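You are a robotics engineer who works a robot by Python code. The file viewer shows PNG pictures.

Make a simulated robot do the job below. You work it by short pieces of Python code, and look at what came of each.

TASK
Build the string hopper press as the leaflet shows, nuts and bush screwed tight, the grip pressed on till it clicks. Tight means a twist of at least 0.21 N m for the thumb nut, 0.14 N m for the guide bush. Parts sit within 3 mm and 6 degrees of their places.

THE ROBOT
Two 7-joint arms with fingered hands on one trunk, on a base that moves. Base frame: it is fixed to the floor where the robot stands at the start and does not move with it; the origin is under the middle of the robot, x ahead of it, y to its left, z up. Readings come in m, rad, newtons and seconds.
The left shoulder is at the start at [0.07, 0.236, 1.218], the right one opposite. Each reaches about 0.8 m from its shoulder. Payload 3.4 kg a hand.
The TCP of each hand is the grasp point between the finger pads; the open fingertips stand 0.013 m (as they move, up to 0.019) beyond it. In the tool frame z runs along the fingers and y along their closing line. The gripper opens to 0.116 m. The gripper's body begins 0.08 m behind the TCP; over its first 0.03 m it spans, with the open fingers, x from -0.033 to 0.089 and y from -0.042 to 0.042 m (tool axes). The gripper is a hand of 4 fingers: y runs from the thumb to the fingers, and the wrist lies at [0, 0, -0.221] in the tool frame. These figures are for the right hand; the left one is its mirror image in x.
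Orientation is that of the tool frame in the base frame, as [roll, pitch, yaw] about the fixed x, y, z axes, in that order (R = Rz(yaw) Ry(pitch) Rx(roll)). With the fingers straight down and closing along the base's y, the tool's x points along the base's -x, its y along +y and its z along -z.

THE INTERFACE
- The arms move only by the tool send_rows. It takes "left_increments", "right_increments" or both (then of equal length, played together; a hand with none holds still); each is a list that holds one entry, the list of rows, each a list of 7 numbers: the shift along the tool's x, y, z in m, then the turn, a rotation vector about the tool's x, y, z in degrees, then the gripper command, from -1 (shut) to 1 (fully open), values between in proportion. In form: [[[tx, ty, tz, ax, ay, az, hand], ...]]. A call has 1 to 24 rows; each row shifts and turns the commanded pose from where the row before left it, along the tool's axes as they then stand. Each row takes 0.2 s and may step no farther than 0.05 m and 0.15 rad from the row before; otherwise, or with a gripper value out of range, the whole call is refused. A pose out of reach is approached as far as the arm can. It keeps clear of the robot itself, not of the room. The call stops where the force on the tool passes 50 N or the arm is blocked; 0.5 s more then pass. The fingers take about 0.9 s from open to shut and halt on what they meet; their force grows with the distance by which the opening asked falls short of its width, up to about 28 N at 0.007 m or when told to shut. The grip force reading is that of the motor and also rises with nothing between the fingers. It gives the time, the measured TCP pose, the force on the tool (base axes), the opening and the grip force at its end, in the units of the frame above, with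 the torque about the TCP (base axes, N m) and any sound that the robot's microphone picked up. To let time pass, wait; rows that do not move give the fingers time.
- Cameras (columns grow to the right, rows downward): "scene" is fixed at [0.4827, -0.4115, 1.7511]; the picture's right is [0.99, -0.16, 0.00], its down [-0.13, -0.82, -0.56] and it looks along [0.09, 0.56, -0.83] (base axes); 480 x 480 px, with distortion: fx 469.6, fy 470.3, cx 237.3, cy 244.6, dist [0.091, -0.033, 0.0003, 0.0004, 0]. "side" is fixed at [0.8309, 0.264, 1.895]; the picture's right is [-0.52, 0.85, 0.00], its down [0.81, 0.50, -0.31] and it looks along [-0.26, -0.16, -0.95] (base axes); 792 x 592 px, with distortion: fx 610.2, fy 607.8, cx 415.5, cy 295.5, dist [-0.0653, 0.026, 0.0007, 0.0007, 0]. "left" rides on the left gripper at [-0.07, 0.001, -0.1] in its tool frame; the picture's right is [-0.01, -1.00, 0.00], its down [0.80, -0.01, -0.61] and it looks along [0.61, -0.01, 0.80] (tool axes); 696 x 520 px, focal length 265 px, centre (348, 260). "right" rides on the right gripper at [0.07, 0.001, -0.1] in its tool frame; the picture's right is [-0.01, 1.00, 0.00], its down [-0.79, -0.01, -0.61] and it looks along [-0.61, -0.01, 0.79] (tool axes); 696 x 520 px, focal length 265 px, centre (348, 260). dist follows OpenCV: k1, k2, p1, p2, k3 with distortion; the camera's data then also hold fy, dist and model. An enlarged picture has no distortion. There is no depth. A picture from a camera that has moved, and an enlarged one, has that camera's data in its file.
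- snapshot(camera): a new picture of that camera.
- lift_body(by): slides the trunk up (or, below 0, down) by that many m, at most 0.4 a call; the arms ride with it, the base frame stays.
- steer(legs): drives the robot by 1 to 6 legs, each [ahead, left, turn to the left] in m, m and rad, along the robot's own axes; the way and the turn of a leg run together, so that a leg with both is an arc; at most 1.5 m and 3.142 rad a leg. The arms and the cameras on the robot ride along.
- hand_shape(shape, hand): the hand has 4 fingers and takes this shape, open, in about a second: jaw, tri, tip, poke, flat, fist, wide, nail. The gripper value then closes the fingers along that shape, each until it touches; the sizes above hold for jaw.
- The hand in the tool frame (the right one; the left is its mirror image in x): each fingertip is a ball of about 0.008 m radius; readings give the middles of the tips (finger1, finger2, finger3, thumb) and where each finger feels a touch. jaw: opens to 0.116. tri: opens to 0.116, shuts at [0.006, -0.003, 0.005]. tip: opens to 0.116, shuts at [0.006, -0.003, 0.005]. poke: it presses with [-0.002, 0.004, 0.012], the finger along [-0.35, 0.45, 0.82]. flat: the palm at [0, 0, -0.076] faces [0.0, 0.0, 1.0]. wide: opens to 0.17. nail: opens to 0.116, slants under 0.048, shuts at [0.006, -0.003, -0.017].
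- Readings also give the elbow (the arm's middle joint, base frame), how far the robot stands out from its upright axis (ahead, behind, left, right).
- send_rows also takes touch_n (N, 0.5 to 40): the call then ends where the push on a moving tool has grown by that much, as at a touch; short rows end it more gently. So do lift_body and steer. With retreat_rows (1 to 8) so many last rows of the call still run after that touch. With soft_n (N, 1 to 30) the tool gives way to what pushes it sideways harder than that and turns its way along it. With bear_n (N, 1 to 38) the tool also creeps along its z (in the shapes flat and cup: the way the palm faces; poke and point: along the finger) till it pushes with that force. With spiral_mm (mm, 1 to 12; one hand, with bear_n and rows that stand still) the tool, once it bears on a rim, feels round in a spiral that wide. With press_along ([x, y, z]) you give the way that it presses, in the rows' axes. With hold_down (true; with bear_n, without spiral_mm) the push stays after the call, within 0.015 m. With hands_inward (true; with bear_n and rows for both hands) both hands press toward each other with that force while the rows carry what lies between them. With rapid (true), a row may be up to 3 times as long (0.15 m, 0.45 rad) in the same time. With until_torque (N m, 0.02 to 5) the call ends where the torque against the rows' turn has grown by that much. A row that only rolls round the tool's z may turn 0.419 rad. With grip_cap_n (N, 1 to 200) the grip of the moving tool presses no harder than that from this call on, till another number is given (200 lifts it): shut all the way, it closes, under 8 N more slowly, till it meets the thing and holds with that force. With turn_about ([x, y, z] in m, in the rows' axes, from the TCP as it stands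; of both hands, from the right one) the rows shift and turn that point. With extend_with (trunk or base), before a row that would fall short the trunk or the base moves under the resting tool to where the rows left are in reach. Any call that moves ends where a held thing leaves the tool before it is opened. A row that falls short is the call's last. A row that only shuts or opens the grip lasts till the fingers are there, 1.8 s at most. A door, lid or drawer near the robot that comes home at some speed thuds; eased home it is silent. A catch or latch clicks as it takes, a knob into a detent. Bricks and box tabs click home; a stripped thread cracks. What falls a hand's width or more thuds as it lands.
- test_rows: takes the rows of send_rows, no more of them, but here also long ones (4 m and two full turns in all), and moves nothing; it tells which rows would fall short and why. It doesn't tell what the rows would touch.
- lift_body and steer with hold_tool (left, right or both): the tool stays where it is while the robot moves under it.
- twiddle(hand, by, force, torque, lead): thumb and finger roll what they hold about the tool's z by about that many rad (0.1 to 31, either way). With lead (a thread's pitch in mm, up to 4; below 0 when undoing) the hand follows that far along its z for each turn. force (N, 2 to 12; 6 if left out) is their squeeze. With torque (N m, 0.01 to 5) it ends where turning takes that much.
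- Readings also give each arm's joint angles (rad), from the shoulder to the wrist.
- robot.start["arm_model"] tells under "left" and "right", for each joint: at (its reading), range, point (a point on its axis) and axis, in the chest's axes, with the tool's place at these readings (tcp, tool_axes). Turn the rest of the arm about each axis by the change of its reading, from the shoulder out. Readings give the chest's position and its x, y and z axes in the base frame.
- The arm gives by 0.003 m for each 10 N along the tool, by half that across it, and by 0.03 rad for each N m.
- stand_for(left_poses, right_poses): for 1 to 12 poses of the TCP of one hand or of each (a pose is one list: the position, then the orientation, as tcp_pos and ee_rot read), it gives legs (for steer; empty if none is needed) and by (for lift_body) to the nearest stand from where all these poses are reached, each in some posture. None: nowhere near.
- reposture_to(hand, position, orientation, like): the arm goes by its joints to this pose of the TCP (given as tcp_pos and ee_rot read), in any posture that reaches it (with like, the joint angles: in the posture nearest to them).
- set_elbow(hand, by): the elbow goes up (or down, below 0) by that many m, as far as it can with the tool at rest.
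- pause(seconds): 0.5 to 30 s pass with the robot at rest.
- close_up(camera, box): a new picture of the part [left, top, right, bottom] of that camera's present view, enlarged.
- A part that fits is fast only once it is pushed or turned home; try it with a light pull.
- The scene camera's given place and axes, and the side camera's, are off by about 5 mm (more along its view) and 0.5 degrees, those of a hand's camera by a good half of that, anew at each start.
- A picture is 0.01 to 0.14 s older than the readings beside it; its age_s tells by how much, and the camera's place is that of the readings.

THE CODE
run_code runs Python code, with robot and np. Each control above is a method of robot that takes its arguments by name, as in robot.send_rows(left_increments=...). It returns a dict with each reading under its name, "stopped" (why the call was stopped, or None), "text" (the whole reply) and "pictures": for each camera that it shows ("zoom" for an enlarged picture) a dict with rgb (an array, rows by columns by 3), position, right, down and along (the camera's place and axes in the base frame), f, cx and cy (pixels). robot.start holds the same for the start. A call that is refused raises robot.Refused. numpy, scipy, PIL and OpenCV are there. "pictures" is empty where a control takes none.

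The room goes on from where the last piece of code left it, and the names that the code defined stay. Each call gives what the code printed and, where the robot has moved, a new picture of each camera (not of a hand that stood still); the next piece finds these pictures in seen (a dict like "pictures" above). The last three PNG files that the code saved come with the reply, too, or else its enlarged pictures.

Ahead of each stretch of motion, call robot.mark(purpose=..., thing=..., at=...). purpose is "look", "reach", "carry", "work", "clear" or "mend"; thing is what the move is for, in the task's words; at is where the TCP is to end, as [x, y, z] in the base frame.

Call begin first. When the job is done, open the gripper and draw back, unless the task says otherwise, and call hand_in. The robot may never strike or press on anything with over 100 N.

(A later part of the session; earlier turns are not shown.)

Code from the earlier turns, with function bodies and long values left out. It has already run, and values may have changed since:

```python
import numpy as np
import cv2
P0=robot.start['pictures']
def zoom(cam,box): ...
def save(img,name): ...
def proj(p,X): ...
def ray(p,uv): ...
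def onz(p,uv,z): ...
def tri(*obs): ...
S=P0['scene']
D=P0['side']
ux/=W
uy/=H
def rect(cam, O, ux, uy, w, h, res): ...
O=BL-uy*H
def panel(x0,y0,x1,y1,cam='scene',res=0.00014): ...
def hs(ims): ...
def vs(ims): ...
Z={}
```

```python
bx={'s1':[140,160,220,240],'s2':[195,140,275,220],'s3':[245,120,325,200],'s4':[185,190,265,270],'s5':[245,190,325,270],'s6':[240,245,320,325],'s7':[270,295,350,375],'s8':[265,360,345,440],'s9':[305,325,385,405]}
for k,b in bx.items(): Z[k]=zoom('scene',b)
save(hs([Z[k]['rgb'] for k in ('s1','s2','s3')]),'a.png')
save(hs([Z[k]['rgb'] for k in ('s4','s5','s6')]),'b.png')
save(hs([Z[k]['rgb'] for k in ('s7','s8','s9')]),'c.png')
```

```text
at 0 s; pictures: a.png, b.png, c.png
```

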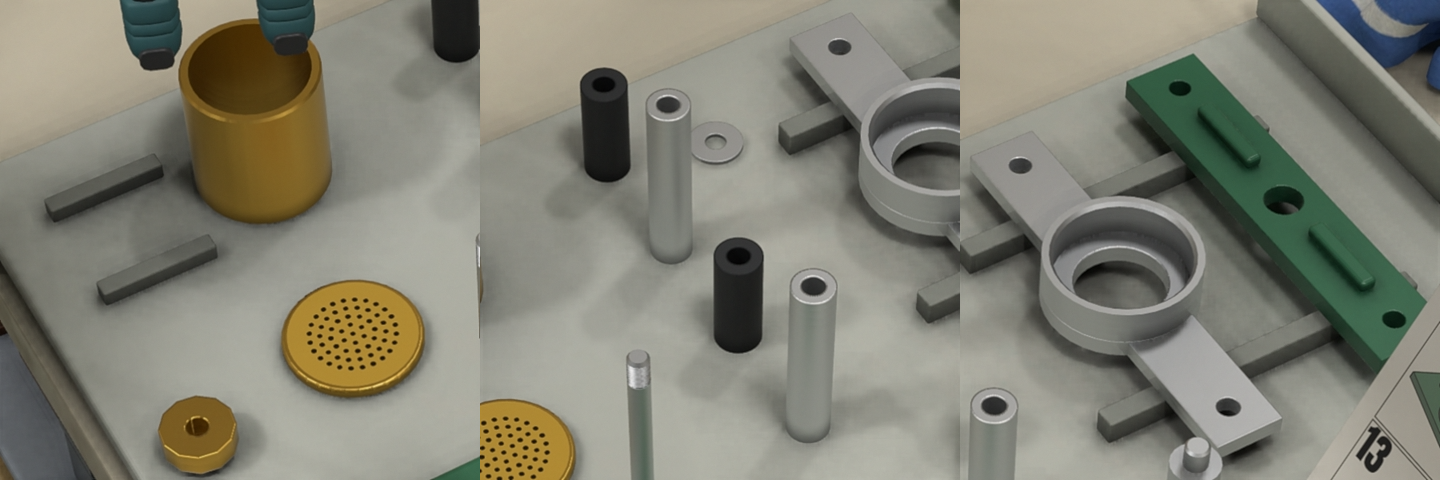

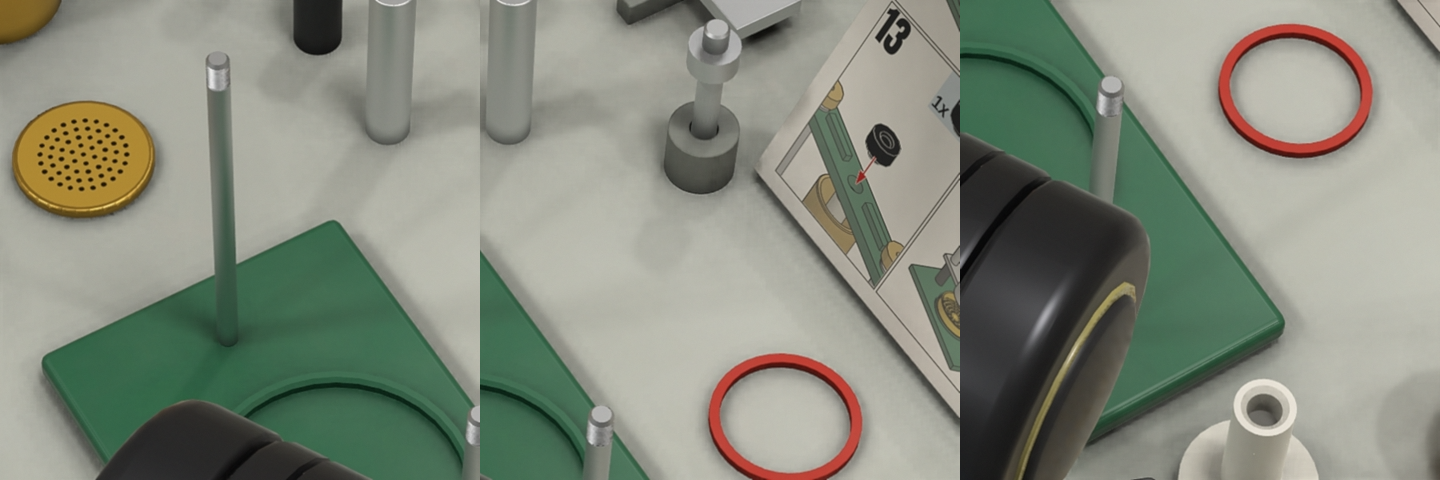

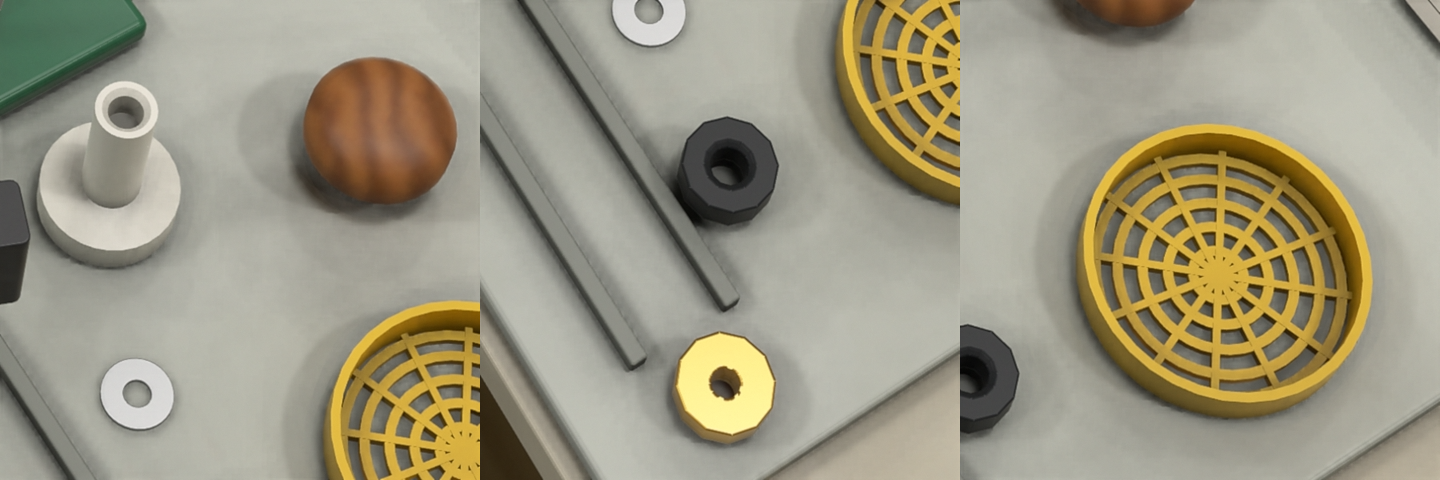

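```python
man={
'barrel':[('s1',(251,69)),('d3',(602,392))],
'die':[('s1',(353,333)),('d3',(223,351))],
'nutL':[('s1',(197,426)),('d3',(205,94))],
'black2':[('s2',(124,85)),('d4',(703,249))],
'grey2':[('s2',(188,104)),('d4',(535,193))],
'washL':[('s2',(236,142)),('d4',(597,426))],
'black1':[('s2',(258,256)),('d4',(304,178))],
'grey1':[('s2',(333,286)),('d4',(124,121))],
'rodL':[('s2',(158,357)),('d2',(652,167))],
'rodLb':[('s4',(227,338)),('d2',(612,314))],
'rodR':[('s5',(120,413)),('d2',(133,79))],
'carL':[('s3',(60,165)),('d5',(639,234))],
'carR':[('s3',(268,407)),('d5',(164,146))],
'cup':[('s3',(162,256)),('d5',(410,189))],
'brL':[('s3',(220,88)),('d5',(626,504))],
'brC':[('s3',(323,199)),('d5',(382,457))],
'brR':[('s3',(433,319)),('d5',(139,411))],
'spindle':[('s5',(236,28)),('d6',(612,381))],
'ring':[('s5',(305,418)),('d6',(213,208))],
'piston':[('s7',(126,110)),('d1',(582,344))],
'washR':[('s7',(137,393)),('d1',(456,297))],
'bush':[('s8',(248,164)),('d1',(287,218))],
'nutR':[('s8',(245,383)),('d1',(173,100))],
'basketF':[('s9',(257,272)),('d1',(197,481))],
'basket':[('s9',(266,263)),('d1',(187,476))],
}
X0={}
for k,o in man.items():
    X0[k],e=tri(*[(Z[a],b) for a,b in o]);print(k,X0[k],e)
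for k in ('s1','d1'): print({a:b for a,b in Z[k].items() if a!='rgb'})
Z['l1']=zoom('left',[170,40,370,190]);Z['l2']=zoom('left',[330,0,530,150]);Z['r1']=zoom('right',[300,180,500,330])
save(Z['l1']['rgb'],'a.png');save(Z['l2']['rgb'],'b.png');save(Z['r1']['rgb'],'c.png')
```

```text
barrel [0.4734 0.3842 0.9141] [0.0029, 0.0029]
die [0.4999 0.289  0.857 ] [0.0027, 0.0027]
nutL [0.435  0.2461 0.8667] [0.0027, 0.0027]
black2 [0.5627 0.4435 0.8993] [0.0029, 0.0029]
grey2 [0.583  0.3914 0.9366] [0.0028, 0.0028]
washL [0.6111 0.4486 0.8519] [0.0027, 0.0027]
black1 [0.6031 0.3394 0.8998] [0.0026, 0.0026]
grey1 [0.6235 0.2876 0.9365] [0.0027, 0.0027]
rodL [0.544  0.1854 1.0314] [0.0031, 0.0031]
rodLb [0.5435 0.1861 0.8651] [0.0025, 0.0025]
rodR [0.6028 0.0344 1.0323] [0.0028, 0.0028]
carL [0.6711 0.4796 0.8698] [0.0026, 0.0026]
carR [0.7301 0.3277 0.8703] [0.0025, 0.0025]
cup [0.7006 0.4042 0.8851] [0.0025, 0.0025]
brL [0.7502 0.5141 0.8714] [0.0025, 0.0025]
brC [0.7794 0.4384 0.8721] [0.0025, 0.0025]
brR [0.8088 0.3627 0.8719] [0.0024, 0.0024]
spindle [0.6956 0.256  0.9356] [0.0025, 0.0025]
ring [0.7015 0.1309 0.8546] [0.0025, 0.0025]
piston [ 0.6464 -0.0288  0.9252] [0.0029, 0.0029]
washR [ 0.6414 -0.0968  0.8549] [0.0028, 0.0028]
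bush [ 0.6514 -0.1561  0.8737] [0.0025, 0.0025]
nutR [ 0.6356 -0.2184  0.8678] [0.0028, 0.0028]
basketF [ 0.7415 -0.133   0.8577] [0.0022, 0.0022]
basket [ 0.7426 -0.1335  0.8668] [0.0021, 0.0021]
{'position': array([ 0.4827, -0.4115,  1.7511]), 'right': array([ 0.9872, -0.1594,  0.    ]), 'down': array([-0.1317, -0.8159, -0.5629]), 'along': array([ 0.0897,  0.5557, -0.8265]), 'f': 2827.4, 'cx': 583.6, 'cy': 507.2, 'age_s': 0.1}
{'position': array([0.8309, 0.264 , 1.895 ]), 'right': array([-0.522 ,  0.8529,  0.    ]), 'down': array([ 0.812,  0.497, -0.306]), 'along': array([-0.261 , -0.1597, -0.952 ]), 'f': 3163.7, 'cx': 1051.1, 'cy': 344.0, 'age_s': 0.107}
at 0 s; pictures: a.png, b.png, c.png
```

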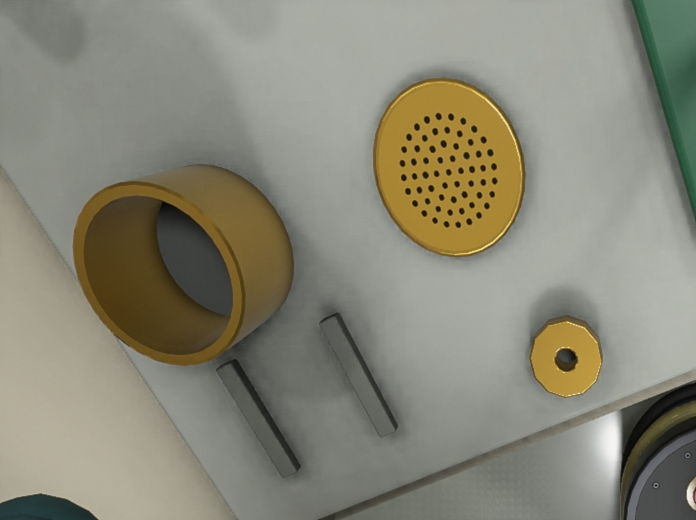

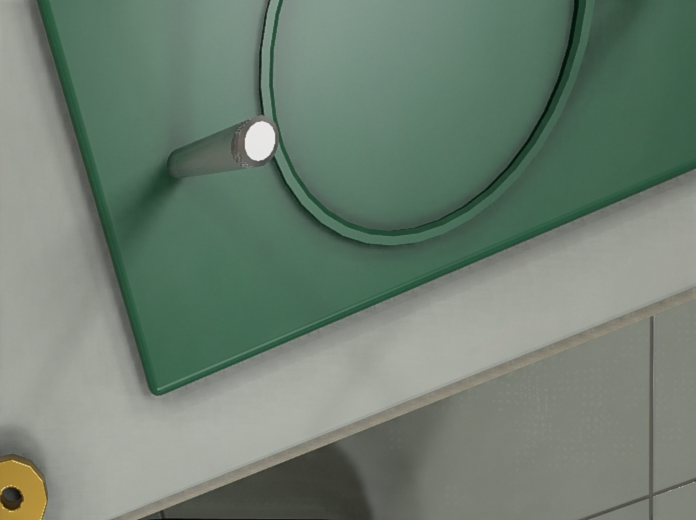

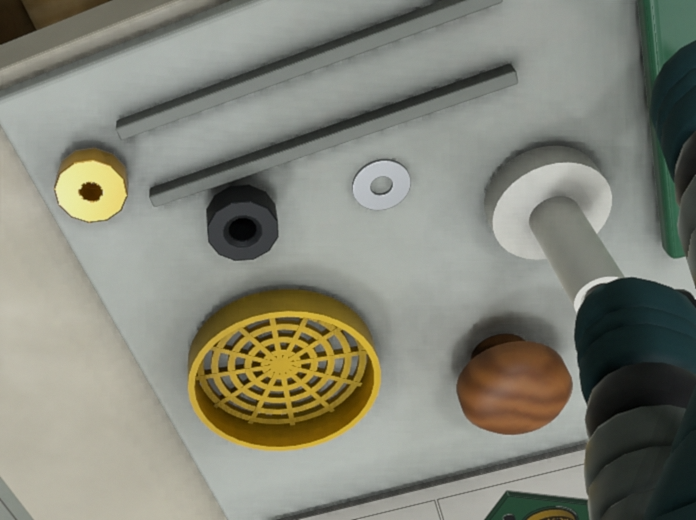

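```python
from scipy.spatial.transform import Rotation as Rot
TH=np.arctan2(*(X0['rodR']-X0['rodL'])[[0,1]]*[1,-1]);print(np.degrees(TH))
U=np.array([np.cos(TH),np.sin(TH),0]);V=np.array([-np.sin(TH),np.cos(TH),0]);ZZ=np.array([0,0,1.])
def uv(X): return np.array([X@U,X@V,X[2]])
for k in X0: print(k,uv(X0[k]))
def Rtool(hand,az,tilt=0):
    # az: azimuth (deg, table frame, 0 = away from robot) of the camera side; tilt: fingers lean toward that azimuth (camera on top)
    a=TH+np.radians(az);c=np.array([np.cos(a),np.sin(a),0]);t=np.radians(tilt)
    z=-ZZ*np.cos(t)+c*np.sin(t); cs=c*np.cos(t)+ZZ*np.sin(t)
    x=cs if hand=='right' else -cs
    return np.stack([x,np.cross(z,x),z],1)
def pose(p,R): return [float(a) for a in p]+[float(a) for a in Rot.from_matrix(R).as_euler('xyz')]
C=(X0['rodL']+X0['rodR'])/2
for nm,L,Rr in [('bridge',[pose(X0['brC'],Rtool('left',-90))],None),('bridge+',[pose(X0['brC'],Rtool('left',90))],None),('cup',[pose(X0['cup'],Rtool('left',0))],None),
  ('basket',None,[pose(X0['basket'],Rtool('right',45)),pose(C*[1,1,0]+[0,0,0.87],Rtool('right',45)),pose(C*[1,1,0]+[0,0,1.08],Rtool('right',45))]),
  ('both',[pose(X0['cup'],Rtool('left',0)),pose(C*[1,1,0]+[0,0,1.08],Rtool('left',0))],[pose(X0['basket'],Rtool('right',45)),pose(C*[1,1,0]+[0,0,1.08],Rtool('right',45))]),
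  ('both2',[pose(X0['brC'],Rtool('left',-90)),pose(C*[1,1,0]+[0,0,1.08],Rtool('left',-90))],[pose(X0['basket'],Rtool('right',45)),pose(C*[1,1,0]+[0,0,1.08],Rtool('right',45))])]:
    kw={}
    if L: kw['left_poses']=L
    if Rr: kw['right_poses']=Rr
    try:
        r=robot.stand_for(**kw);print(nm,r['text'])
    except Exception as e: print(nm,e)
save(zoom('scene',[0,180,300,480])['rgb'],'a.png');save(zoom('right',[230,0,696,260])['rgb'],'b.png');save(zoom('side',[360,90,640,300])['rgb'],'c.png')
```

```text
21.26910372710133
barrel [0.5805 0.1863 0.9141]
die [0.5707 0.088  0.857 ]
nutL [0.4947 0.0715 0.8667]
black2 [0.6852 0.2091 0.8993]
grey2 [0.6852 0.1533 0.9366]
washL [0.7322 0.1964 0.8519]
black1 [0.6852 0.0975 0.8998]
grey1 [0.6854 0.0418 0.9365]
rodL [ 0.5742 -0.0246  1.0314]
rodLb [ 0.574  -0.0238  0.8651]
rodR [ 0.5742 -0.1866  1.0323]
carL [0.7994 0.2035 0.8698]
carR [0.7993 0.0405 0.8703]
cup [0.7995 0.1226 0.8851]
brL [0.8856 0.207  0.8714]
brC [0.8854 0.1258 0.8721]
brR [0.8853 0.0446 0.8719]
spindle [ 0.7411 -0.0138  0.9356]
ring [ 0.7012 -0.1325  0.8546]
piston [ 0.5919 -0.2613  0.9252]
washR [ 0.5626 -0.3229  0.8549]
bush [ 0.5503 -0.3818  0.8737]
nutR [ 0.513  -0.4341  0.8678]
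basketF [ 0.6428 -0.393   0.8577]
basket [ 0.6436 -0.3938  0.8668]
bridge legs: [[0.15, 0.15, 0.0], [0.0, 0.0, -0.524]]
by: -0.1
bridge+ legs: [[0.15, 0.15, 0.0], [0.0, 0.0, -0.524]]
by: -0.1
cup legs: [[0.15, 0.075, 0.0], [0.0, 0.0, -0.262]]
by: 0.0
basket legs: [[0.15, 0.075, 0.0], [0.0, 0.0, 0.262]]
by: -0.1
both legs: [[0.225, -0.075, 0.0], [0.0, 0.0, 0.262]]
by: 0.0
both2 legs: None
by: None
at 0 s; pictures: scene, side, a.png, b.png, c.png
```

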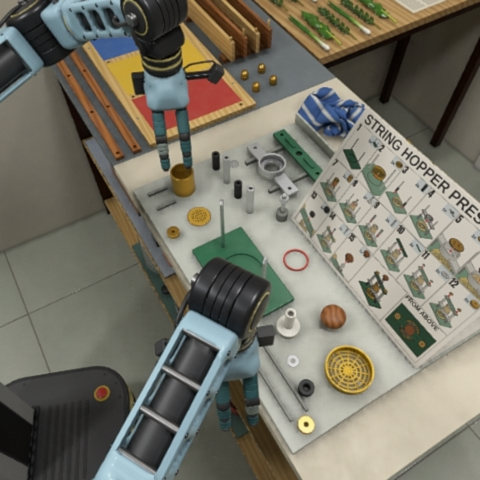

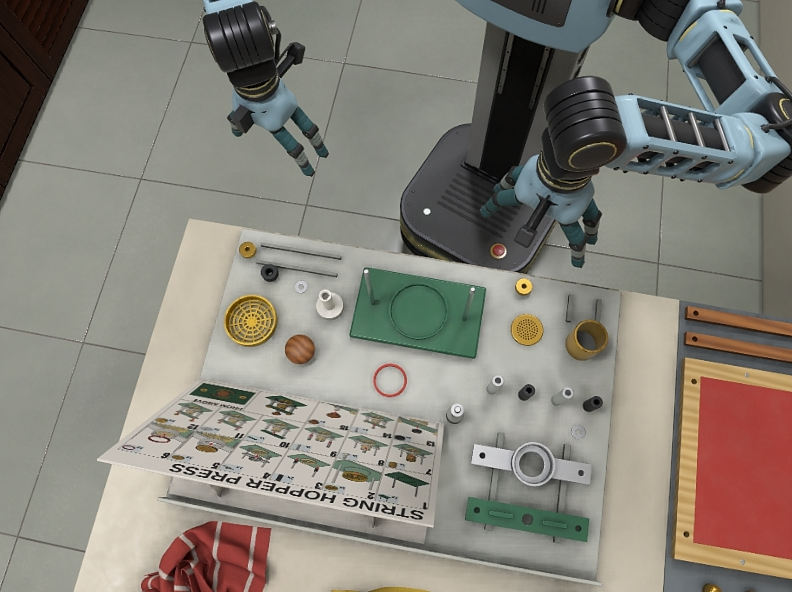

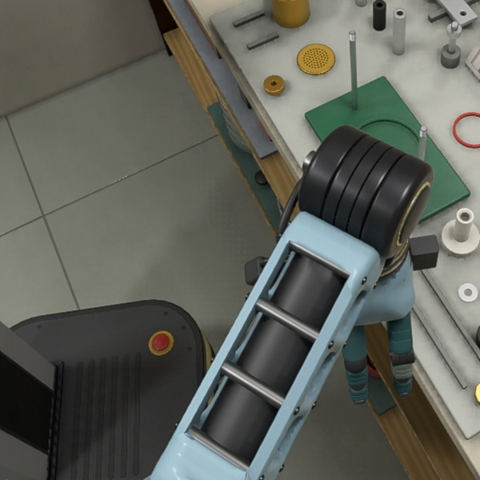

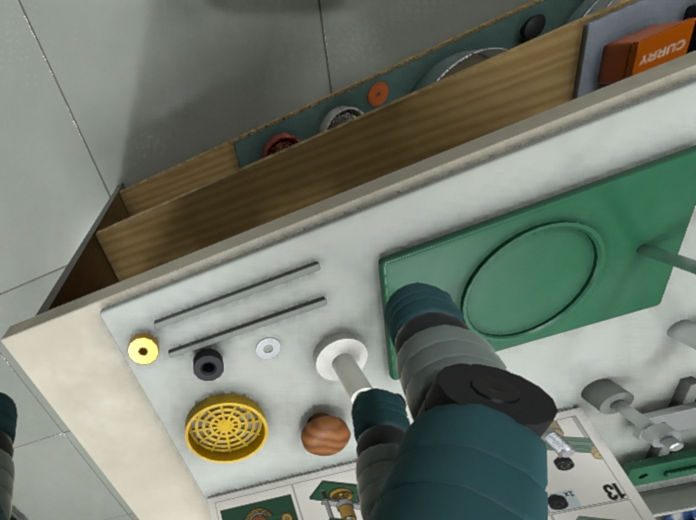

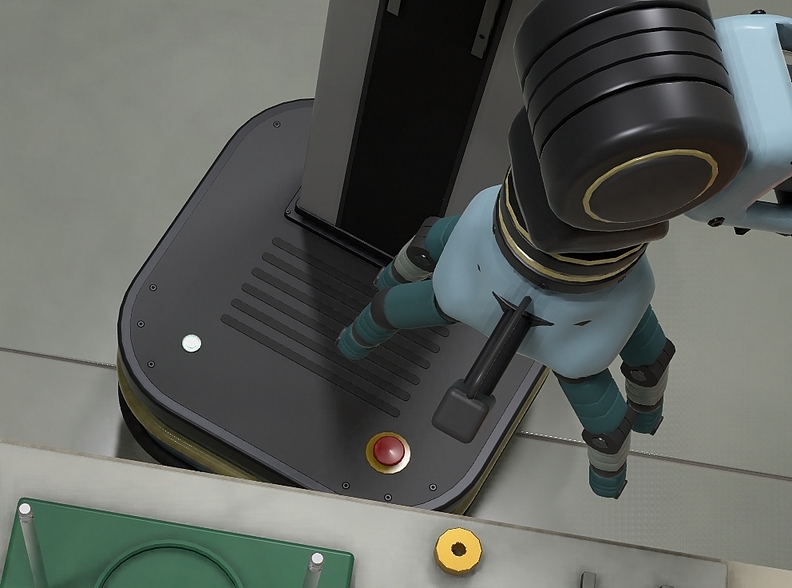

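```python
btn,e=tri((S,(102,393)),(D,(499,251)),(P0['left'],(374,182)));print(btn,e)
zc=zoom('side',[360,90,640,300])
for q in [(312,99),(260,113),(228,145),(135,275),(118,330),(130,375),(165,410),(330,495),(450,512),(490,470),(545,372)]:
    print(onz(zc,q,btn[2]-0.015))
zr=zoom('right',[230,0,696,260])
print('counter front',[uv(onz(zr,q,0.848)) for q in [(3,338),(350,197),(690,66)]])
print(uv(onz(D,(190,219),0.848)),uv(onz(D,(678,300),0.848)))
print('floor corner',uv(onz(zr,(122,184),0.0)))
for q in [(125,190),(540,0),(98,232),(585,22)]:
    o,d=ray(zr,q); print([uv(o+d*(z-o[2])/d[2]) for z in (0.1,0.2,0.4,0.5)])
Lp=P0['left']
for q in [(350,190),(360,155),(400,150),(445,155),(455,185),(440,250)]: print(onz(Lp,q,0.2))
```

```text
[0.1291 0.1193 0.2219] [0.0004, 0.0042, 0.004]
[-0.2214 -0.1727  0.2069]
[-0.1735 -0.2148  0.2069]
[-0.1175 -0.2248  0.2069]
[ 0.0808 -0.2284  0.2069]
[ 0.1486 -0.2086  0.2069]
[ 0.1881 -0.1685  0.2069]
[ 0.2036 -0.1138  0.2069]
[0.1956 0.0893 0.2069]
[0.1454 0.2086 0.2069]
[0.0803 0.2225 0.2069]
[-0.0538  0.2197  0.2069]
counter front [array([ 0.4675, -0.5581,  0.848 ]), array([ 0.4633, -0.2188,  0.848 ]), array([0.4652, 0.0054, 0.848 ])]
[ 0.4638 -0.5636  0.848 ] [0.4627 0.356  0.848 ]
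floor corner [ 0.4853 -0.538   0.    ]
[array([ 0.4887, -0.519 ,  0.1   ]), array([ 0.4757, -0.501 ,  0.2   ]), array([ 0.4497, -0.465 ,  0.4   ]), array([ 0.4367, -0.447 ,  0.5   ])]
[array([0.4864, 0.4002, 0.1   ]), array([0.4736, 0.3342, 0.2   ]), array([0.4481, 0.2021, 0.4   ]), array([0.4353, 0.1361, 0.5   ])]
[array([ 0.5537, -0.6315,  0.1   ]), array([ 0.5348, -0.6032,  0.2   ]), array([ 0.4969, -0.5466,  0.4   ]), array([ 0.478 , -0.5184,  0.5   ])]
[array([0.5571, 0.49  , 0.1   ]), array([0.5379, 0.4158, 0.2   ]), array([0.4994, 0.2673, 0.4   ]), array([0.4801, 0.1931, 0.5   ])]
[0.0885 0.2154 0.2   ]
[0.2332 0.1781 0.2   ]
[0.2535 0.0231 0.2   ]
[ 0.2364 -0.1563  0.2   ]
[ 0.1148 -0.2268  0.2   ]
[-0.2208 -0.2377  0.2   ]
at 0 s; pictures: 055_zoom.png, 056_zoom.png
```

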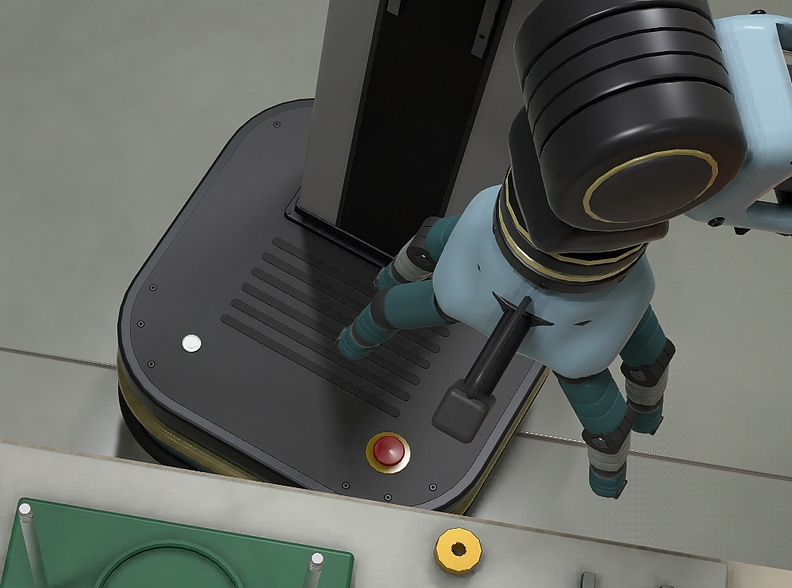

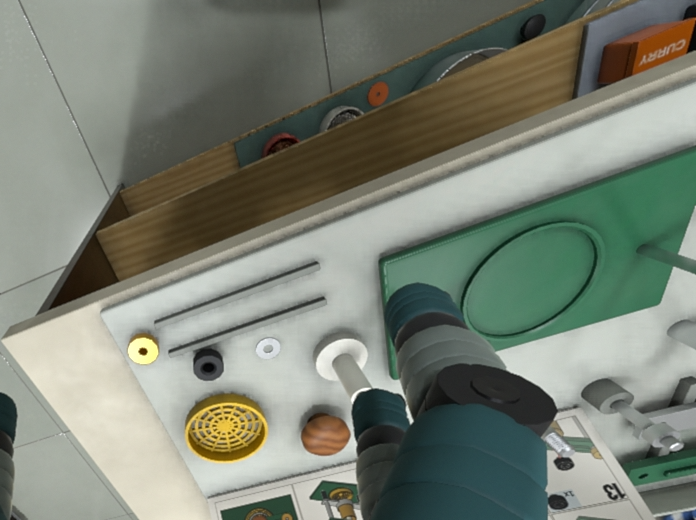

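```python
from scipy.optimize import least_squares
AM=robot.start['arm_model']
def fk(hand,q):
    m=AM[hand];R=np.eye(3);t=np.zeros(3);pts=[]
    for i in range(7):
        a=np.array(m['axis'][i]);a=a/np.linalg.norm(a);p=np.array(m['point'][i])
        pts.append(R@p+t)
        Ri=Rot.from_rotvec(a*(q[i]-m['at'][i])).as_matrix()
        t=R@(p-Ri@p)+t;R=R@Ri
    return R@np.array(m['tcp'])+t,R@np.array(m['tool_axes']).T,pts
def W(u,v,z): return U*u+V*v+ZZ*z
def ik(hand,p,R,stand,q0=None,n=4):
    u,v,h,zc=stand;Rc=Rot.from_euler('z',TH+np.radians(h)).as_matrix();c=W(u,v,zc)
    pl=Rc.T@(p-c);Rl=Rc.T@R
    rg=np.array(AM[hand]['range']);best=None
    q0=np.array(AM[hand]['at'] if q0 is None else q0)
    for k in range(n):
        qs=q0.copy()
        if k: qs[6]=[0,-2.2,0,2.2][k]
        qs=np.clip(qs,rg[:,0]+0.02,rg[:,1]-0.02)
        def f(q):
            pp,RR,_=fk(hand,q)
            m=np.minimum(q-rg[:,0],rg[:,1]-q)
            return np.r_[(pp-pl)*100,Rot.from_matrix(RR@Rl.T).as_rotvec()*20,0.02*(q-qs),0.3*np.maximum(0,0.25-m)]
        s=least_squares(f,qs,bounds=(rg[:,0],rg[:,1]),max_nfev=60)
        e=np.linalg.norm(s.fun[:6])
        if best is None or e<best[0]: best=(e,s.x)
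        if e<0.03:break
    q=best[1]
    return round(best[0],2),np.round(q,2)
Cu=uv(C)
tests=[('left','bridge',W(0.885,0.126,0.872),-90,0),('left','bridge',W(0.885,0.126,0.872),90,0),('left','bridgeP',W(0.574,-0.106,1.07),-90,0),('left','bridgeP',W(0.574,-0.106,1.07),90,0),('left','cup',W(0.8,0.123,0.885),0,0),('left','top',W(0.574,-0.106,1.16),0,0),('left','nutL',W(0.495,0.071,0.86),0,0),('left','rodR',W(0.574,-0.187,1.12),0,0),
('right','basket',W(0.643,-0.393,0.87),45,0),('right','basketP',W(0.574,-0.106,0.88),45,0),('right','top',W(0.574,-0.106,1.16),0,0),('right','nutR',W(0.513,-0.434,0.86),0,0),('right','ring',W(0.701,-0.133,0.86),0,0)]
for st in [(0.19,-0.07,-21,1.218),(0.19,-0.07,-21,1.16)]:
    print(st)
    for h,nm,p,az,t in tests: print(h,nm,az,*ik(h,p,Rtool(h,az,t),st))
```

```text
(0.19, -0.07, -21, 1.218)
left bridge -90 0.0 [ 1.31  0.72 -1.52  0.69 -1.6   1.34 -2.81]
left bridge 90 0.0 [ 1.28  0.72 -1.45  0.69 -1.65  1.36  0.33]
left bridgeP -90 0.0 [ 1.6   0.71 -1.36  2.09 -1.44  1.76 -1.38]
left bridgeP 90 0.0 [ 1.68  0.72 -1.45  2.09 -1.4   1.7   1.75]
left cup 0 0.0 [ 1.25  1.09 -1.48  1.41 -1.69  1.36 -0.88]
left top 0 0.0 [ 1.98  0.68 -1.48  1.96 -1.14  1.76  0.13]
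left nutL 0 1.33 [ 1.64  1.34 -2.32  2.51 -2.09  1.19  0.06]
left rodR 0 0.0 [ 1.78  0.4  -1.42  1.76 -1.33  1.76  0.19]
right basket 45 0.0 [ 1.18  0.46 -1.37  1.27 -1.91  1.49 -1.94]
right basketP 45 0.0 [ 1.7  -0.17 -2.07  1.44  1.79 -1.08  1.94]
right top 0 0.0 [ 2.01 -0.06 -1.52  1.36  2.   -1.68  2.66]
right nutR 0 0.0 [ 0.99  0.94 -1.3   1.86 -1.95  1.46 -1.04]
right ring 0 0.5 [ 1.26 -0.4  -1.57  0.51  1.32 -1.37  2.14]
(0.19, -0.07, -21, 1.16)
left bridge -90 0.0 [ 1.4   0.79 -1.48  0.81 -1.63  1.47 -2.75]
left bridge 90 0.0 [ 1.38  0.79 -1.44  0.81 -1.66  1.48  0.39]
left bridgeP -90 0.0 [ 1.84  0.69 -1.43  2.02 -1.24  1.76 -1.41]
left bridgeP 90 0.0 [ 1.88  0.7  -1.47  2.02 -1.22  1.73  1.72]
left cup 0 0.0 [ 1.37  1.13 -1.48  1.47 -1.64  1.48 -0.87]
left top 0 0.0 [ 2.24  0.63 -1.62  1.82 -0.95  1.76  0.03]
left nutL 0 3.39 [ 1.91  1.35 -2.32  2.51 -1.75  1.32 -0.06]
left rodR 0 0.0 [ 2.    0.38 -1.49  1.66 -1.15  1.76  0.13]
right basket 45 0.0 [ 1.26  0.49 -1.33  1.35 -1.85  1.6  -1.91]
right basketP 45 0.01 [ 1.94 -0.19 -2.1   1.5   2.04 -1.04  1.88]
right top 0 0.0 [ 2.14 -0.1  -1.51  1.21 -1.03  1.76 -0.56]
right nutR 0 0.0 [ 1.1   0.98 -1.27  1.94 -1.84  1.57 -1.02]
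right ring 0 0.0 [ 1.35 -0.38 -1.47  0.58  1.31 -1.5   2.17]
at 0 s; pictures: none, as the robot has not moved
```

```python
from scipy.ndimage import map_coordinates, gaussian_filter
from scipy.sparse import lil_matrix
CAL={c:np.zeros(6) for c in ('scene','side','left','right')}
def Rcam(p):
    R=np.stack([p['right'],p['down'],p['along']],1).astype(float)
    u_,_,vt=np.linalg.svd(R);return u_@vt
def corr(p,cam,cal=None):
    c=CAL[cam] if cal is None else cal
    R=Rcam(p);q=dict(p);q['position']=np.array(p['position'])+R@c[:3]
    R2=R@Rot.from_rotvec(c[3:]).as_matrix()
    q['right'],q['down'],q['along']=R2.T
    return q
OBS=[]   # dict(name,cam,pid,p,uv,sig)
PT={k:v.copy() for k,v in X0.items()}
def meta(p): return {a:b for a,b in p.items() if a!='rgb'}
def addobs(name,cam,p,uvp,sig=1.0):
    pid=cam if cam in('scene','side') else (cam,)+tuple(np.round(p['position'],4))
    for o in list(OBS):
        if o['name']==name and o['pid']==pid: OBS.remove(o) if False else OBS.__delitem__([id(x) for x in OBS].index(id(o)))
    OBS.append(dict(name=name,cam=cam,pid=pid,p=meta(p),R=Rcam(p),uv=np.array(uvp,float),sig=sig))
SAMEZ=[('black1','black2'),('grey1','grey2'),('rodL','rodR'),('nutL','nutR'),('washL','washR'),('carL','carR'),('brL','brR'),('brL','brC')]
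EXTRA=[]
def BA(verbose=True):
    cams=list(CAL);names=sorted({o['name'] for o in OBS});pids=list({o['pid'] for o in OBS if o['cam'] in('left','right')})
    ni={n:i for i,n in enumerate(names)};pi={p:i for i,p in enumerate(pids)}
    nc=24;npd=6*len(pids)
    x0=np.r_[np.concatenate([CAL[c] for c in cams]),np.zeros(npd),np.concatenate([PT[n] for n in names])]
    ci=np.array([cams.index(o['cam']) for o in OBS]);oi=np.array([ni[o['name']] for o in OBS]);qi=np.array([pi.get(o['pid'],-1) for o in OBS])
    Rs=np.array([o['R'] for o in OBS]);ts=np.array([o['p']['position'] for o in OBS],float)
    nrm=np.array([[(o['uv'][0]-o['p']['cx'])/o['p']['f'],(o['uv'][1]-o['p']['cy'])/o['p']['f']] for o in OBS]);wt=np.array([o['p']['f']/o['sig'] for o in OBS])
    sg=np.concatenate([[.004,.004,.007,.007,.007,.007] if c in('scene','side') else [.0025,.0025,.003,.004,.004,.004] for c in cams])
    sp=np.tile([.0003]*3+[.0012]*3,len(pids));P00=np.concatenate([PT[n] for n in names])
    def f(x):
        c=x[:nc].reshape(4,6)[ci].copy();pp=np.vstack([x[nc:nc+npd].reshape(-1,6),np.zeros(6)]);c+=pp[qi]
        P=x[nc+npd:].reshape(-1,3)
        Y=np.einsum('nji,nj->ni',Rs,P[oi]-ts)-c[:,:3]
        Y=Rot.from_rotvec(-c[:,3:]).apply(Y)
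        r=((Y[:,:2]/Y[:,2:]-nrm)*wt[:,None]).ravel()
        ex=[(P[ni[a],2]-P[ni[b],2])/0.0001 for a,b in SAMEZ if a in ni and b in ni]
        for g in EXTRA: ex+=list(g(lambda n:P[ni[n]]))
        return np.r_[r,x[:nc]/sg,x[nc:nc+npd]/sp,ex,(P.ravel()-P00)/0.05]
    s=least_squares(f,x0,x_scale=0.001,loss='soft_l1',f_scale=2.0)
    x=s.x
    for i,c in enumerate(cams): CAL[c]=x[6*i:6*i+6].copy()
    for n in names: PT[n]=x[nc+npd+3*ni[n]:][:3].copy()
    global PCOR,SD
    PCOR={p:x[nc+6*i:nc+6*i+6] for p,i in pi.items()}
    cov=np.linalg.inv(s.jac.T@s.jac);sd=np.sqrt(np.diag(cov));SD={n:sd[nc+npd+3*ni[n]:][:3] for n in names}
    r=s.fun[:2*len(OBS)].reshape(-1,2)
    if verbose:
        for i,c in enumerate(cams): print(c,np.round(CAL[c]*1000,1),'+-',np.round(sd[6*i:6*i+6]*1000,1))
        print('rms',r.std().round(2),'bad',[(o['name'],o['cam'],np.round(e,1).tolist()) for o,e in zip(OBS,r) if np.abs(e).max()>2.5])
for k,o in man.items():
    for a,b in o: addobs(k,'scene' if a[0]=='s' else 'side',Z[a],b,2.0)
for k,a,b in [('die','l1',(448,171)),('nutL','l1',(566,359)),('rodL','l2',(260,141)),('nutR','r1',(91,191)),('bush','r1',(242,228)),('washR','r1',(381,185)),('basketF','r1',(281,363))]:
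    addobs(k,'left' if a[0]=='l' else 'right',Z[a],b,2.0)
BA()
for k in PT: print(k,uv(PT[k]),SD[k])
```

```text
scene [-1.8 -4.3  3.   4.4  1.7 -3. ] +- [2.9 3.3 4.3 2.9 3.1 3.9]
side [-0.8  1.8  0.4 -2.2  0.3 -2.7] +- [2.9 3.2 4.5 3.6 2.8 3.6]
left [-0.5  0.3  1.7 -0.3 -0.   0.5] +- [2.  2.1 2.3 3.5 3.5 3.8]
right [-2.5  0.4  0.6 -0.5 -2.4 -0.3] +- [2.3 2.1 2.6 3.7 3.9 3.7]
rms 0.18 bad []
barrel [0.5842 0.1863 0.9226] [0.0025 0.0029 0.0038]
die [0.575  0.089  0.8658] [0.0023 0.0026 0.004 ]
nutL [0.4993 0.0725 0.8743] [0.0023 0.0024 0.0039]
black2 [0.6881 0.209  0.9088] [0.0026 0.0032 0.0037]
grey2 [0.6882 0.1538 0.9452] [0.0024 0.0029 0.0035]
washL [0.7349 0.1965 0.8621] [0.0026 0.0033 0.0039]
black1 [0.6884 0.0985 0.9088] [0.0024 0.0027 0.0037]
grey1 [0.6886 0.0433 0.9452] [0.0023 0.0025 0.0035]
rodL [ 0.5782 -0.023   1.0382] [0.002  0.002  0.0029]
rodLb [ 0.5784 -0.0218  0.8734] [0.0022 0.0023 0.0039]
rodR [ 0.5786 -0.1834  1.0382] [0.002  0.0019 0.0029]
carL [0.8014 0.2035 0.8803] [0.0028 0.0035 0.004 ]
carR [0.8018 0.0422 0.8803] [0.0027 0.0028 0.004 ]
cup [0.8017 0.1234 0.8952] [0.0027 0.0031 0.004 ]
brL [0.8868 0.2069 0.8828] [0.003  0.0037 0.0041]
brC [0.8868 0.1268 0.8828] [0.0029 0.0034 0.0041]
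brR [0.887  0.0463 0.8828] [0.0029 0.003  0.0041]
spindle [ 0.7441 -0.0117  0.9442] [0.0024 0.0024 0.0035]
ring [ 0.7051 -0.1293  0.8633] [0.0025 0.0022 0.0039]
piston [ 0.5967 -0.2573  0.9318] [0.0023 0.002  0.0035]
washR [ 0.568  -0.3184  0.8621] [0.0024 0.0022 0.0039]
bush [ 0.5558 -0.3769  0.8797] [0.0025 0.0023 0.0038]
nutR [ 0.5189 -0.429   0.8743] [0.0025 0.0025 0.0039]
basketF [ 0.6477 -0.3878  0.8644] [0.0027 0.0023 0.0038]
basket [ 0.6486 -0.3886  0.8735] [0.0027 0.0023 0.0039]
at 0 s; pictures: none, as the robot has not moved
```

```python
FULL={}
def full(cam):
    FULL[cam]=robot.snapshot(camera=cam)['pictures'][cam];return FULL[cam]
def zoomat(cam,X,half,p=None,maxz=6):
    p=p or FULL[cam];pc=corr(p,cam)
    c=proj(pc,X)[0];d=(np.array(X)-pc['position'])@pc['along']
    Hh,Ww=p['rgb'].shape[:2]
    pts=proj(pc,[np.array(X)+half*np.array(a) for a in [(1,0,0),(-1,0,0),(0,1,0),(0,-1,0),(.7,.7,0),(-.7,.7,0),(.7,-.7,0),(-.7,-.7,0)]])
    h=max(np.abs(pts-c)[:,1].max(),np.abs(pts-c)[:,0].max()*Hh/Ww,Hh/2/maxz);h=min(h,Hh/2);w=h*Ww/Hh
    if not(0<=c[0]<Ww and 0<=c[1]<Hh): return None
    x=np.clip(c[0],w,Ww-w);y=np.clip(c[1],h,Hh-h)
    return zoom(cam,[x-w,y-h,x+w,y+h])
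def fitc(z,cam,X,r,srch=0.002,dr=0.0008,n=None,e1=None,e2=None,arc=None,fixr=False):
    """circle in the plane through X spanned by e1,e2; returns centre, radius, inlier share, pixel, overlay"""
    pc=corr(z,cam);X=np.array(X,float)
    e1=np.array([1.,0,0]) if e1 is None else e1;e2=np.array([0,1.,0]) if e2 is None else e2
    d=(X-pc['position'])@pc['along'];res=d/pc['f']*0.7
    N=int((r+srch+dr+0.002)/res)+4
    g=np.arange(-N,N+1)*res;gx,gy=np.meshgrid(g,g)
    q=proj(pc,X+gx.reshape(-1,1)*e1+gy.reshape(-1,1)*e2).astype(np.float32)
    im=cv2.remap(z['rgb'],q[:,0].reshape(gx.shape),q[:,1].reshape(gx.shape),cv2.INTER_CUBIC,borderMode=cv2.BORDER_REPLICATE)
    F=np.sqrt(im.astype(np.float32)+8)*16
    Gx=gaussian_filter(F,(1.2,1.2,0),order=(0,1,0));Gy=gaussian_filter(F,(1.2,1.2,0),order=(1,0,0))
    th=np.linspace(0,2*np.pi,96,endpoint=False) if arc is None else np.radians(np.linspace(arc[0],arc[1],80))
    cs,sn=np.cos(th),np.sin(th)
    best=(-1,);S_=max(1,int(srch/res))
    sh=np.arange(-S_,S_+1);ox,oy=np.meshgrid(sh,sh);ox=ox.ravel()[:,None];oy=oy.ravel()[:,None]
    for rr in (np.arange(r-dr,r+dr+1e-9,res*0.7) if not fixr else [r]):
        ix=np.round(N+ox+rr/res*cs).astype(int);iy=np.round(N+oy+rr/res*sn).astype(int)
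        gr=np.linalg.norm(Gx[iy,ix]*cs[None,:,None]+Gy[iy,ix]*sn[None,:,None],axis=2)
        sc=np.sqrt(np.minimum(gr,15)).mean(1);k=sc.argmax()
        if sc[k]>best[0]: best=(sc[k],ox[k,0],oy[k,0],rr/res)
    c=np.array(best[1:],float)
    for w in (2.5,2.0):
        t=np.arange(-w,w+.01,0.25);xs=N+c[0]+(c[2]+t[None])*cs[:,None];ys=N+c[1]+(c[2]+t[None])*sn[:,None]
        gr=np.sqrt(sum((map_coordinates(Gx[...,k],[ys,xs],order=1)*cs[:,None]+map_coordinates(Gy[...,k],[ys,xs],order=1)*sn[:,None])**2 for k in range(3)))
        k=gr.argmax(1);ok=(k>0)&(k<len(t)-1)&(gr.max(1)>1.2)
        if ok.sum()<10:break
        px=xs[np.arange(len(th)),k][ok]-N;py=ys[np.arange(len(th)),k][ok]-N
        s=least_squares(lambda c:np.r_[np.hypot(px-c[0],py-c[1])-c[2],(c[2]-r/res)*(20 if fixr else 0)],c,loss='cauchy',f_scale=0.6);c=s.x
    inl=float((np.abs(s.fun[:-1])<1.0).sum()/len(th)) if ok.sum()>=10 else 0
    Xc=X+res*(c[0]*e1+c[1]*e2)
    k=220/im.shape[0];ov=cv2.resize(im,(220,220),interpolation=cv2.INTER_CUBIC if k>1 else cv2.INTER_AREA)
    for a in th[::4]: cv2.circle(ov,(int(round(((N+c[0]+c[2]*np.cos(a))+.5)*k-.5)),int(round(((N+c[1]+c[2]*np.sin(a))+.5)*k-.5))),1,(255,0,255),-1)
    return Xc,c[2]*res,inl,proj(pc,Xc)[0],ov[::-1].copy()
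def sheet(ovs,name,cols=6):
    ims=[]
    for t,o in ovs:
        o=o.copy();cv2.putText(o,t,(3,14),cv2.FONT_HERSHEY_SIMPLEX,0.45,(0,255,255),1);ims.append(o)
    if ims: save(vs([hs(ims[i:i+cols]) for i in range(0,len(ims),cols)]),name)
for c in CAL: full(c)
ovs=[]
for k,r,dr in [('barrel',.0235,.0012),('barrel',.0265,.001),('die',.026,.002),('nutL',.0138,.001),('black1',.0098,.001),('black1',.005,.001),('grey1',.0088,.001),('grey1',.005,.001),('washL',.012,.001),('washL',.0045,.001),('rodL',.003,.0006),('carL',.005,.001),('cup',.0325,.0015),('cup',.0295,.001),('brL',.005,.001),('brC',.008,.001),('spindle',.0037,.0007),('ring',.0275,.0015),('ring',.0238,.0012),('piston',.009,.001),('piston',.006,.0008),('bush',.0135,.0012),('bush',.007,.001),('basket',.0445,.0012),('basket',.0418,.0012)]:
    z=zoomat('side',PT[k],r+0.006);Xc,rr,inl,px,ov=fitc(z,'side',PT[k],r,0.0015,dr)
    ovs.append((f'{k} {rr*1000:.2f} {inl:.2f}',ov));print(k,np.round((Xc-PT[k])*1000,2),round(rr*1000,2),round(inl,2))
sheet(ovs,'a.png')
```

```text
barrel [-0.23 -0.08  0.  ] 24.56 1.0
barrel [-0.21 -0.11  0.  ] 27.5 0.71
die [ 0.25 -0.31  0.  ] 27.39 0.73
nutL [0.42 0.   0.  ] 14.16 0.75
black1 [-0.15  0.18  0.  ] 9.79 0.78
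black1 [0.08 0.15 0.  ] 4.77 1.0
grey1 [ 0.17 -0.19  0.  ] 8.59 1.0
grey1 [ 0.11 -0.15  0.  ] 4.99 0.93
washL [-0.04 -0.02  0.  ] 11.87 1.0
washL [-0.04  0.01  0.  ] 4.75 1.0
rodL [-0.09  0.41  0.  ] 2.99 1.0
carL [ 0.01 -0.14  0.  ] 4.99 1.0
cup [-0.13 -0.27  0.  ] 31.04 1.0
cup [-0.88 -0.32  0.  ] 30.35 0.46
brL [-0.08  0.31  0.  ] 4.94 0.97
brC [ 0.11 -0.05  0.  ] 8.84 0.85
spindle [-0.09 -0.21  0.  ] 4.02 1.0
ring [0.05 0.12 0.  ] 28.73 0.93
ring [0.13 0.19 0.  ] 24.29 0.99
piston [-0.25 -0.27  0.  ] 10.05 1.0
piston [0.12 0.33 0.  ] 5.79 1.0
bush [ 0.25 -0.19  0.  ] 14.47 0.69
bush [0.49 0.78 0.  ] 5.83 0.98
basket [-1.65 -1.6   0.  ] 45.35 1.0
basket [-1.65 -1.62  0.  ] 42.29 0.99
at 0 s; pictures: a.png
```

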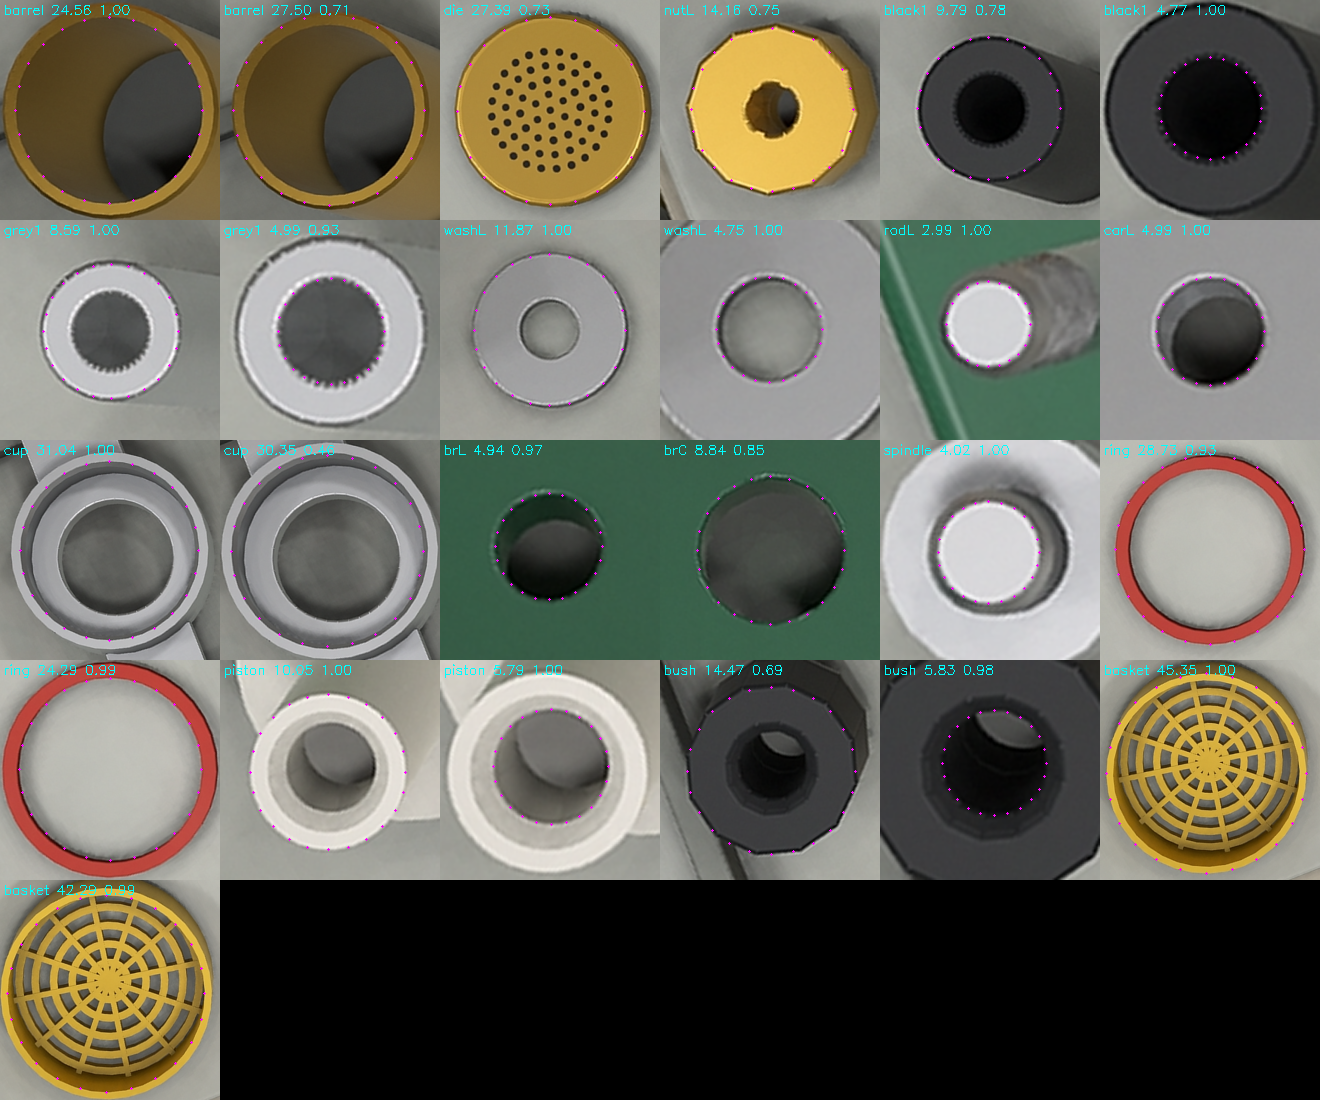

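```python
RAD=dict(barrel=.0246,die=.0274,nutL=.0141,nutR=.0141,black1=.0048,black2=.0048,grey1=.0086,grey2=.0086,washL=.0119,washR=.0119,rodL=.003,rodR=.003,carL=.005,carR=.005,cup=.031,brL=.005,brR=.005,brC=.0088,spindle=.004,ring=.0287,piston=.01,bush=.0143,basket=.0453,seat=.0475)
PT['seat']=(PT['rodL']+PT['rodR'])/2;PT['seat'][2]=0.877
def observe(cams,names,srch=0.002,mininl=0.6,out='a.png',add=True,dr=0.0004,fresh=True):
    ovs=[]
    for cam in cams:
        if fresh: full(cam)
        for k in names:
            pc=corr(FULL[cam],cam)
            if (PT[k]-pc['position'])@pc['along']<0.03: continue
            z=zoomat(cam,PT[k],RAD[k]+srch+0.003)
            if z is None: continue
            Xc,rr,inl,px,ov=fitc(z,cam,PT[k],RAD[k],srch,dr+RAD[k]*0.01)
            good=inl>=mininl
            if good and add: addobs(k,cam,z,px,max(1.0,0.00015*z['f']/np.linalg.norm(PT[k]-pc['position'])))
            d=uv(Xc-PT[k])*1000
            print(cam,k,np.round(d[:2],2),round(rr*1000,2),round(inl,2),'' if good else 'SKIP')
            ovs.append((f'{cam} {k} {rr*1000:.2f} {inl:.2f}',ov))
    if out: sheet(ovs,out,cols=7)
def drop(name,cam=None,last=False):
    global OBS
    idx=[i for i,o in enumerate(OBS) if o['name']==name and (cam is None or o['cam']==cam)]
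    if last: idx=idx[-1:]
    OBS=[o for i,o in enumerate(OBS) if i not in idx]
observe(['side'],list(RAD),out='a.png',srch=0.003)
observe(['scene'],list(RAD),out='b.png',srch=0.003)
observe(['left'],['barrel','die','nutL','rodL','black2'],out='c.png',srch=0.003)
```

```text
side barrel [-0.25  0.  ] 24.56 1.0 
side die [ 0.13 -0.4 ] 27.39 0.74 
side nutL [ 0.41 -0.2 ] 14.19 0.7 
side nutR [0.19 0.16] 14.58 0.74 
side black1 [0.13 0.11] 4.78 1.0 
side black2 [-0.03  0.24] 4.76 1.0 
side grey1 [ 0.09 -0.24] 8.59 1.0 
side grey2 [ 0.19 -0.21] 8.61 1.0 
side washL [-0.04 -0.  ] 11.87 0.99 
side washR [0.06 0.13] 11.84 1.0 
side rodL [0.07 0.41] 2.99 1.0 
side rodR [0.11 0.06] 2.99 1.0 
side carL [-0.04 -0.13] 4.99 1.0 
side carR [0.05 0.3 ] 5.05 1.0 
side cup [-0.21 -0.21] 31.04 1.0 
side brL [0.03 0.32] 4.93 0.96 
side brR [0.3  0.04] 4.94 0.93 
side brC [ 0.09 -0.08] 8.85 0.9 
side spindle [-0.17 -0.16] 4.02 1.0 
side ring [0.09 0.09] 28.72 0.96 
side piston [-0.33 -0.16] 10.05 1.0 
side bush [ 0.15 -0.27] 14.47 0.7 
side basket [-2.12 -0.89] 45.34 1.0 
side seat [0.11 0.25] 47.16 0.9 
scene barrel [-0.27  0.33] 24.54 0.85 
scene die [-0.66 -0.25] 27.92 0.83 
scene nutL [0.16 0.85] 14.3 0.7 
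scene nutR [-0.01 -0.45] 14.17 0.78 
scene black1 [0.1  0.17] 4.61 1.0 
scene black2 [-0.06  0.56] 4.57 1.0 
scene grey1 [-0.46 -0.45] 8.78 0.82 
scene grey2 [0.07 0.08] 9.24 0.91 
scene washL [-0.1   0.59] 12.34 0.67 
scene washR [-0.21 -0.4 ] 11.87 1.0 
scene rodL [0.1  0.22] 3.02 0.8 
scene rodR [ 0.18 -0.46] 3.0 0.97 
scene carL [-0.27 -0.04] 4.85 0.97 
scene carR [0.02 0.11] 4.86 0.99 
scene cup [0.85 0.87] 31.03 0.97 
scene brL [-0.3   0.02] 4.73 1.0 
scene brR [-0.   -0.34] 4.74 1.0 
scene brC [-0.05 -0.2 ] 8.59 0.99 
scene spindle [0.54 0.39] 4.06 0.97 
scene ring [0.37 0.5 ] 28.54 0.92 
scene piston [0.31 0.04] 10.07 1.0 
scene bush [ 0.83 -0.01] 14.47 0.66 
scene basket [0.86 1.06] 45.45 0.99 
scene seat [0.53 0.9 ] 46.95 0.42 SKIP
left barrel [-0.61  1.13] 24.71 1.0 
left die [-0.14  0.53] 28.01 0.71 
left nutL [-0.29  0.19] 14.44 0.62 
left rodL [0.06 0.01] 3.03 1.0 
left black2 [0.34 1.52] 4.7 0.99
at 0 s; pictures: a.png, b.png, c.png
```

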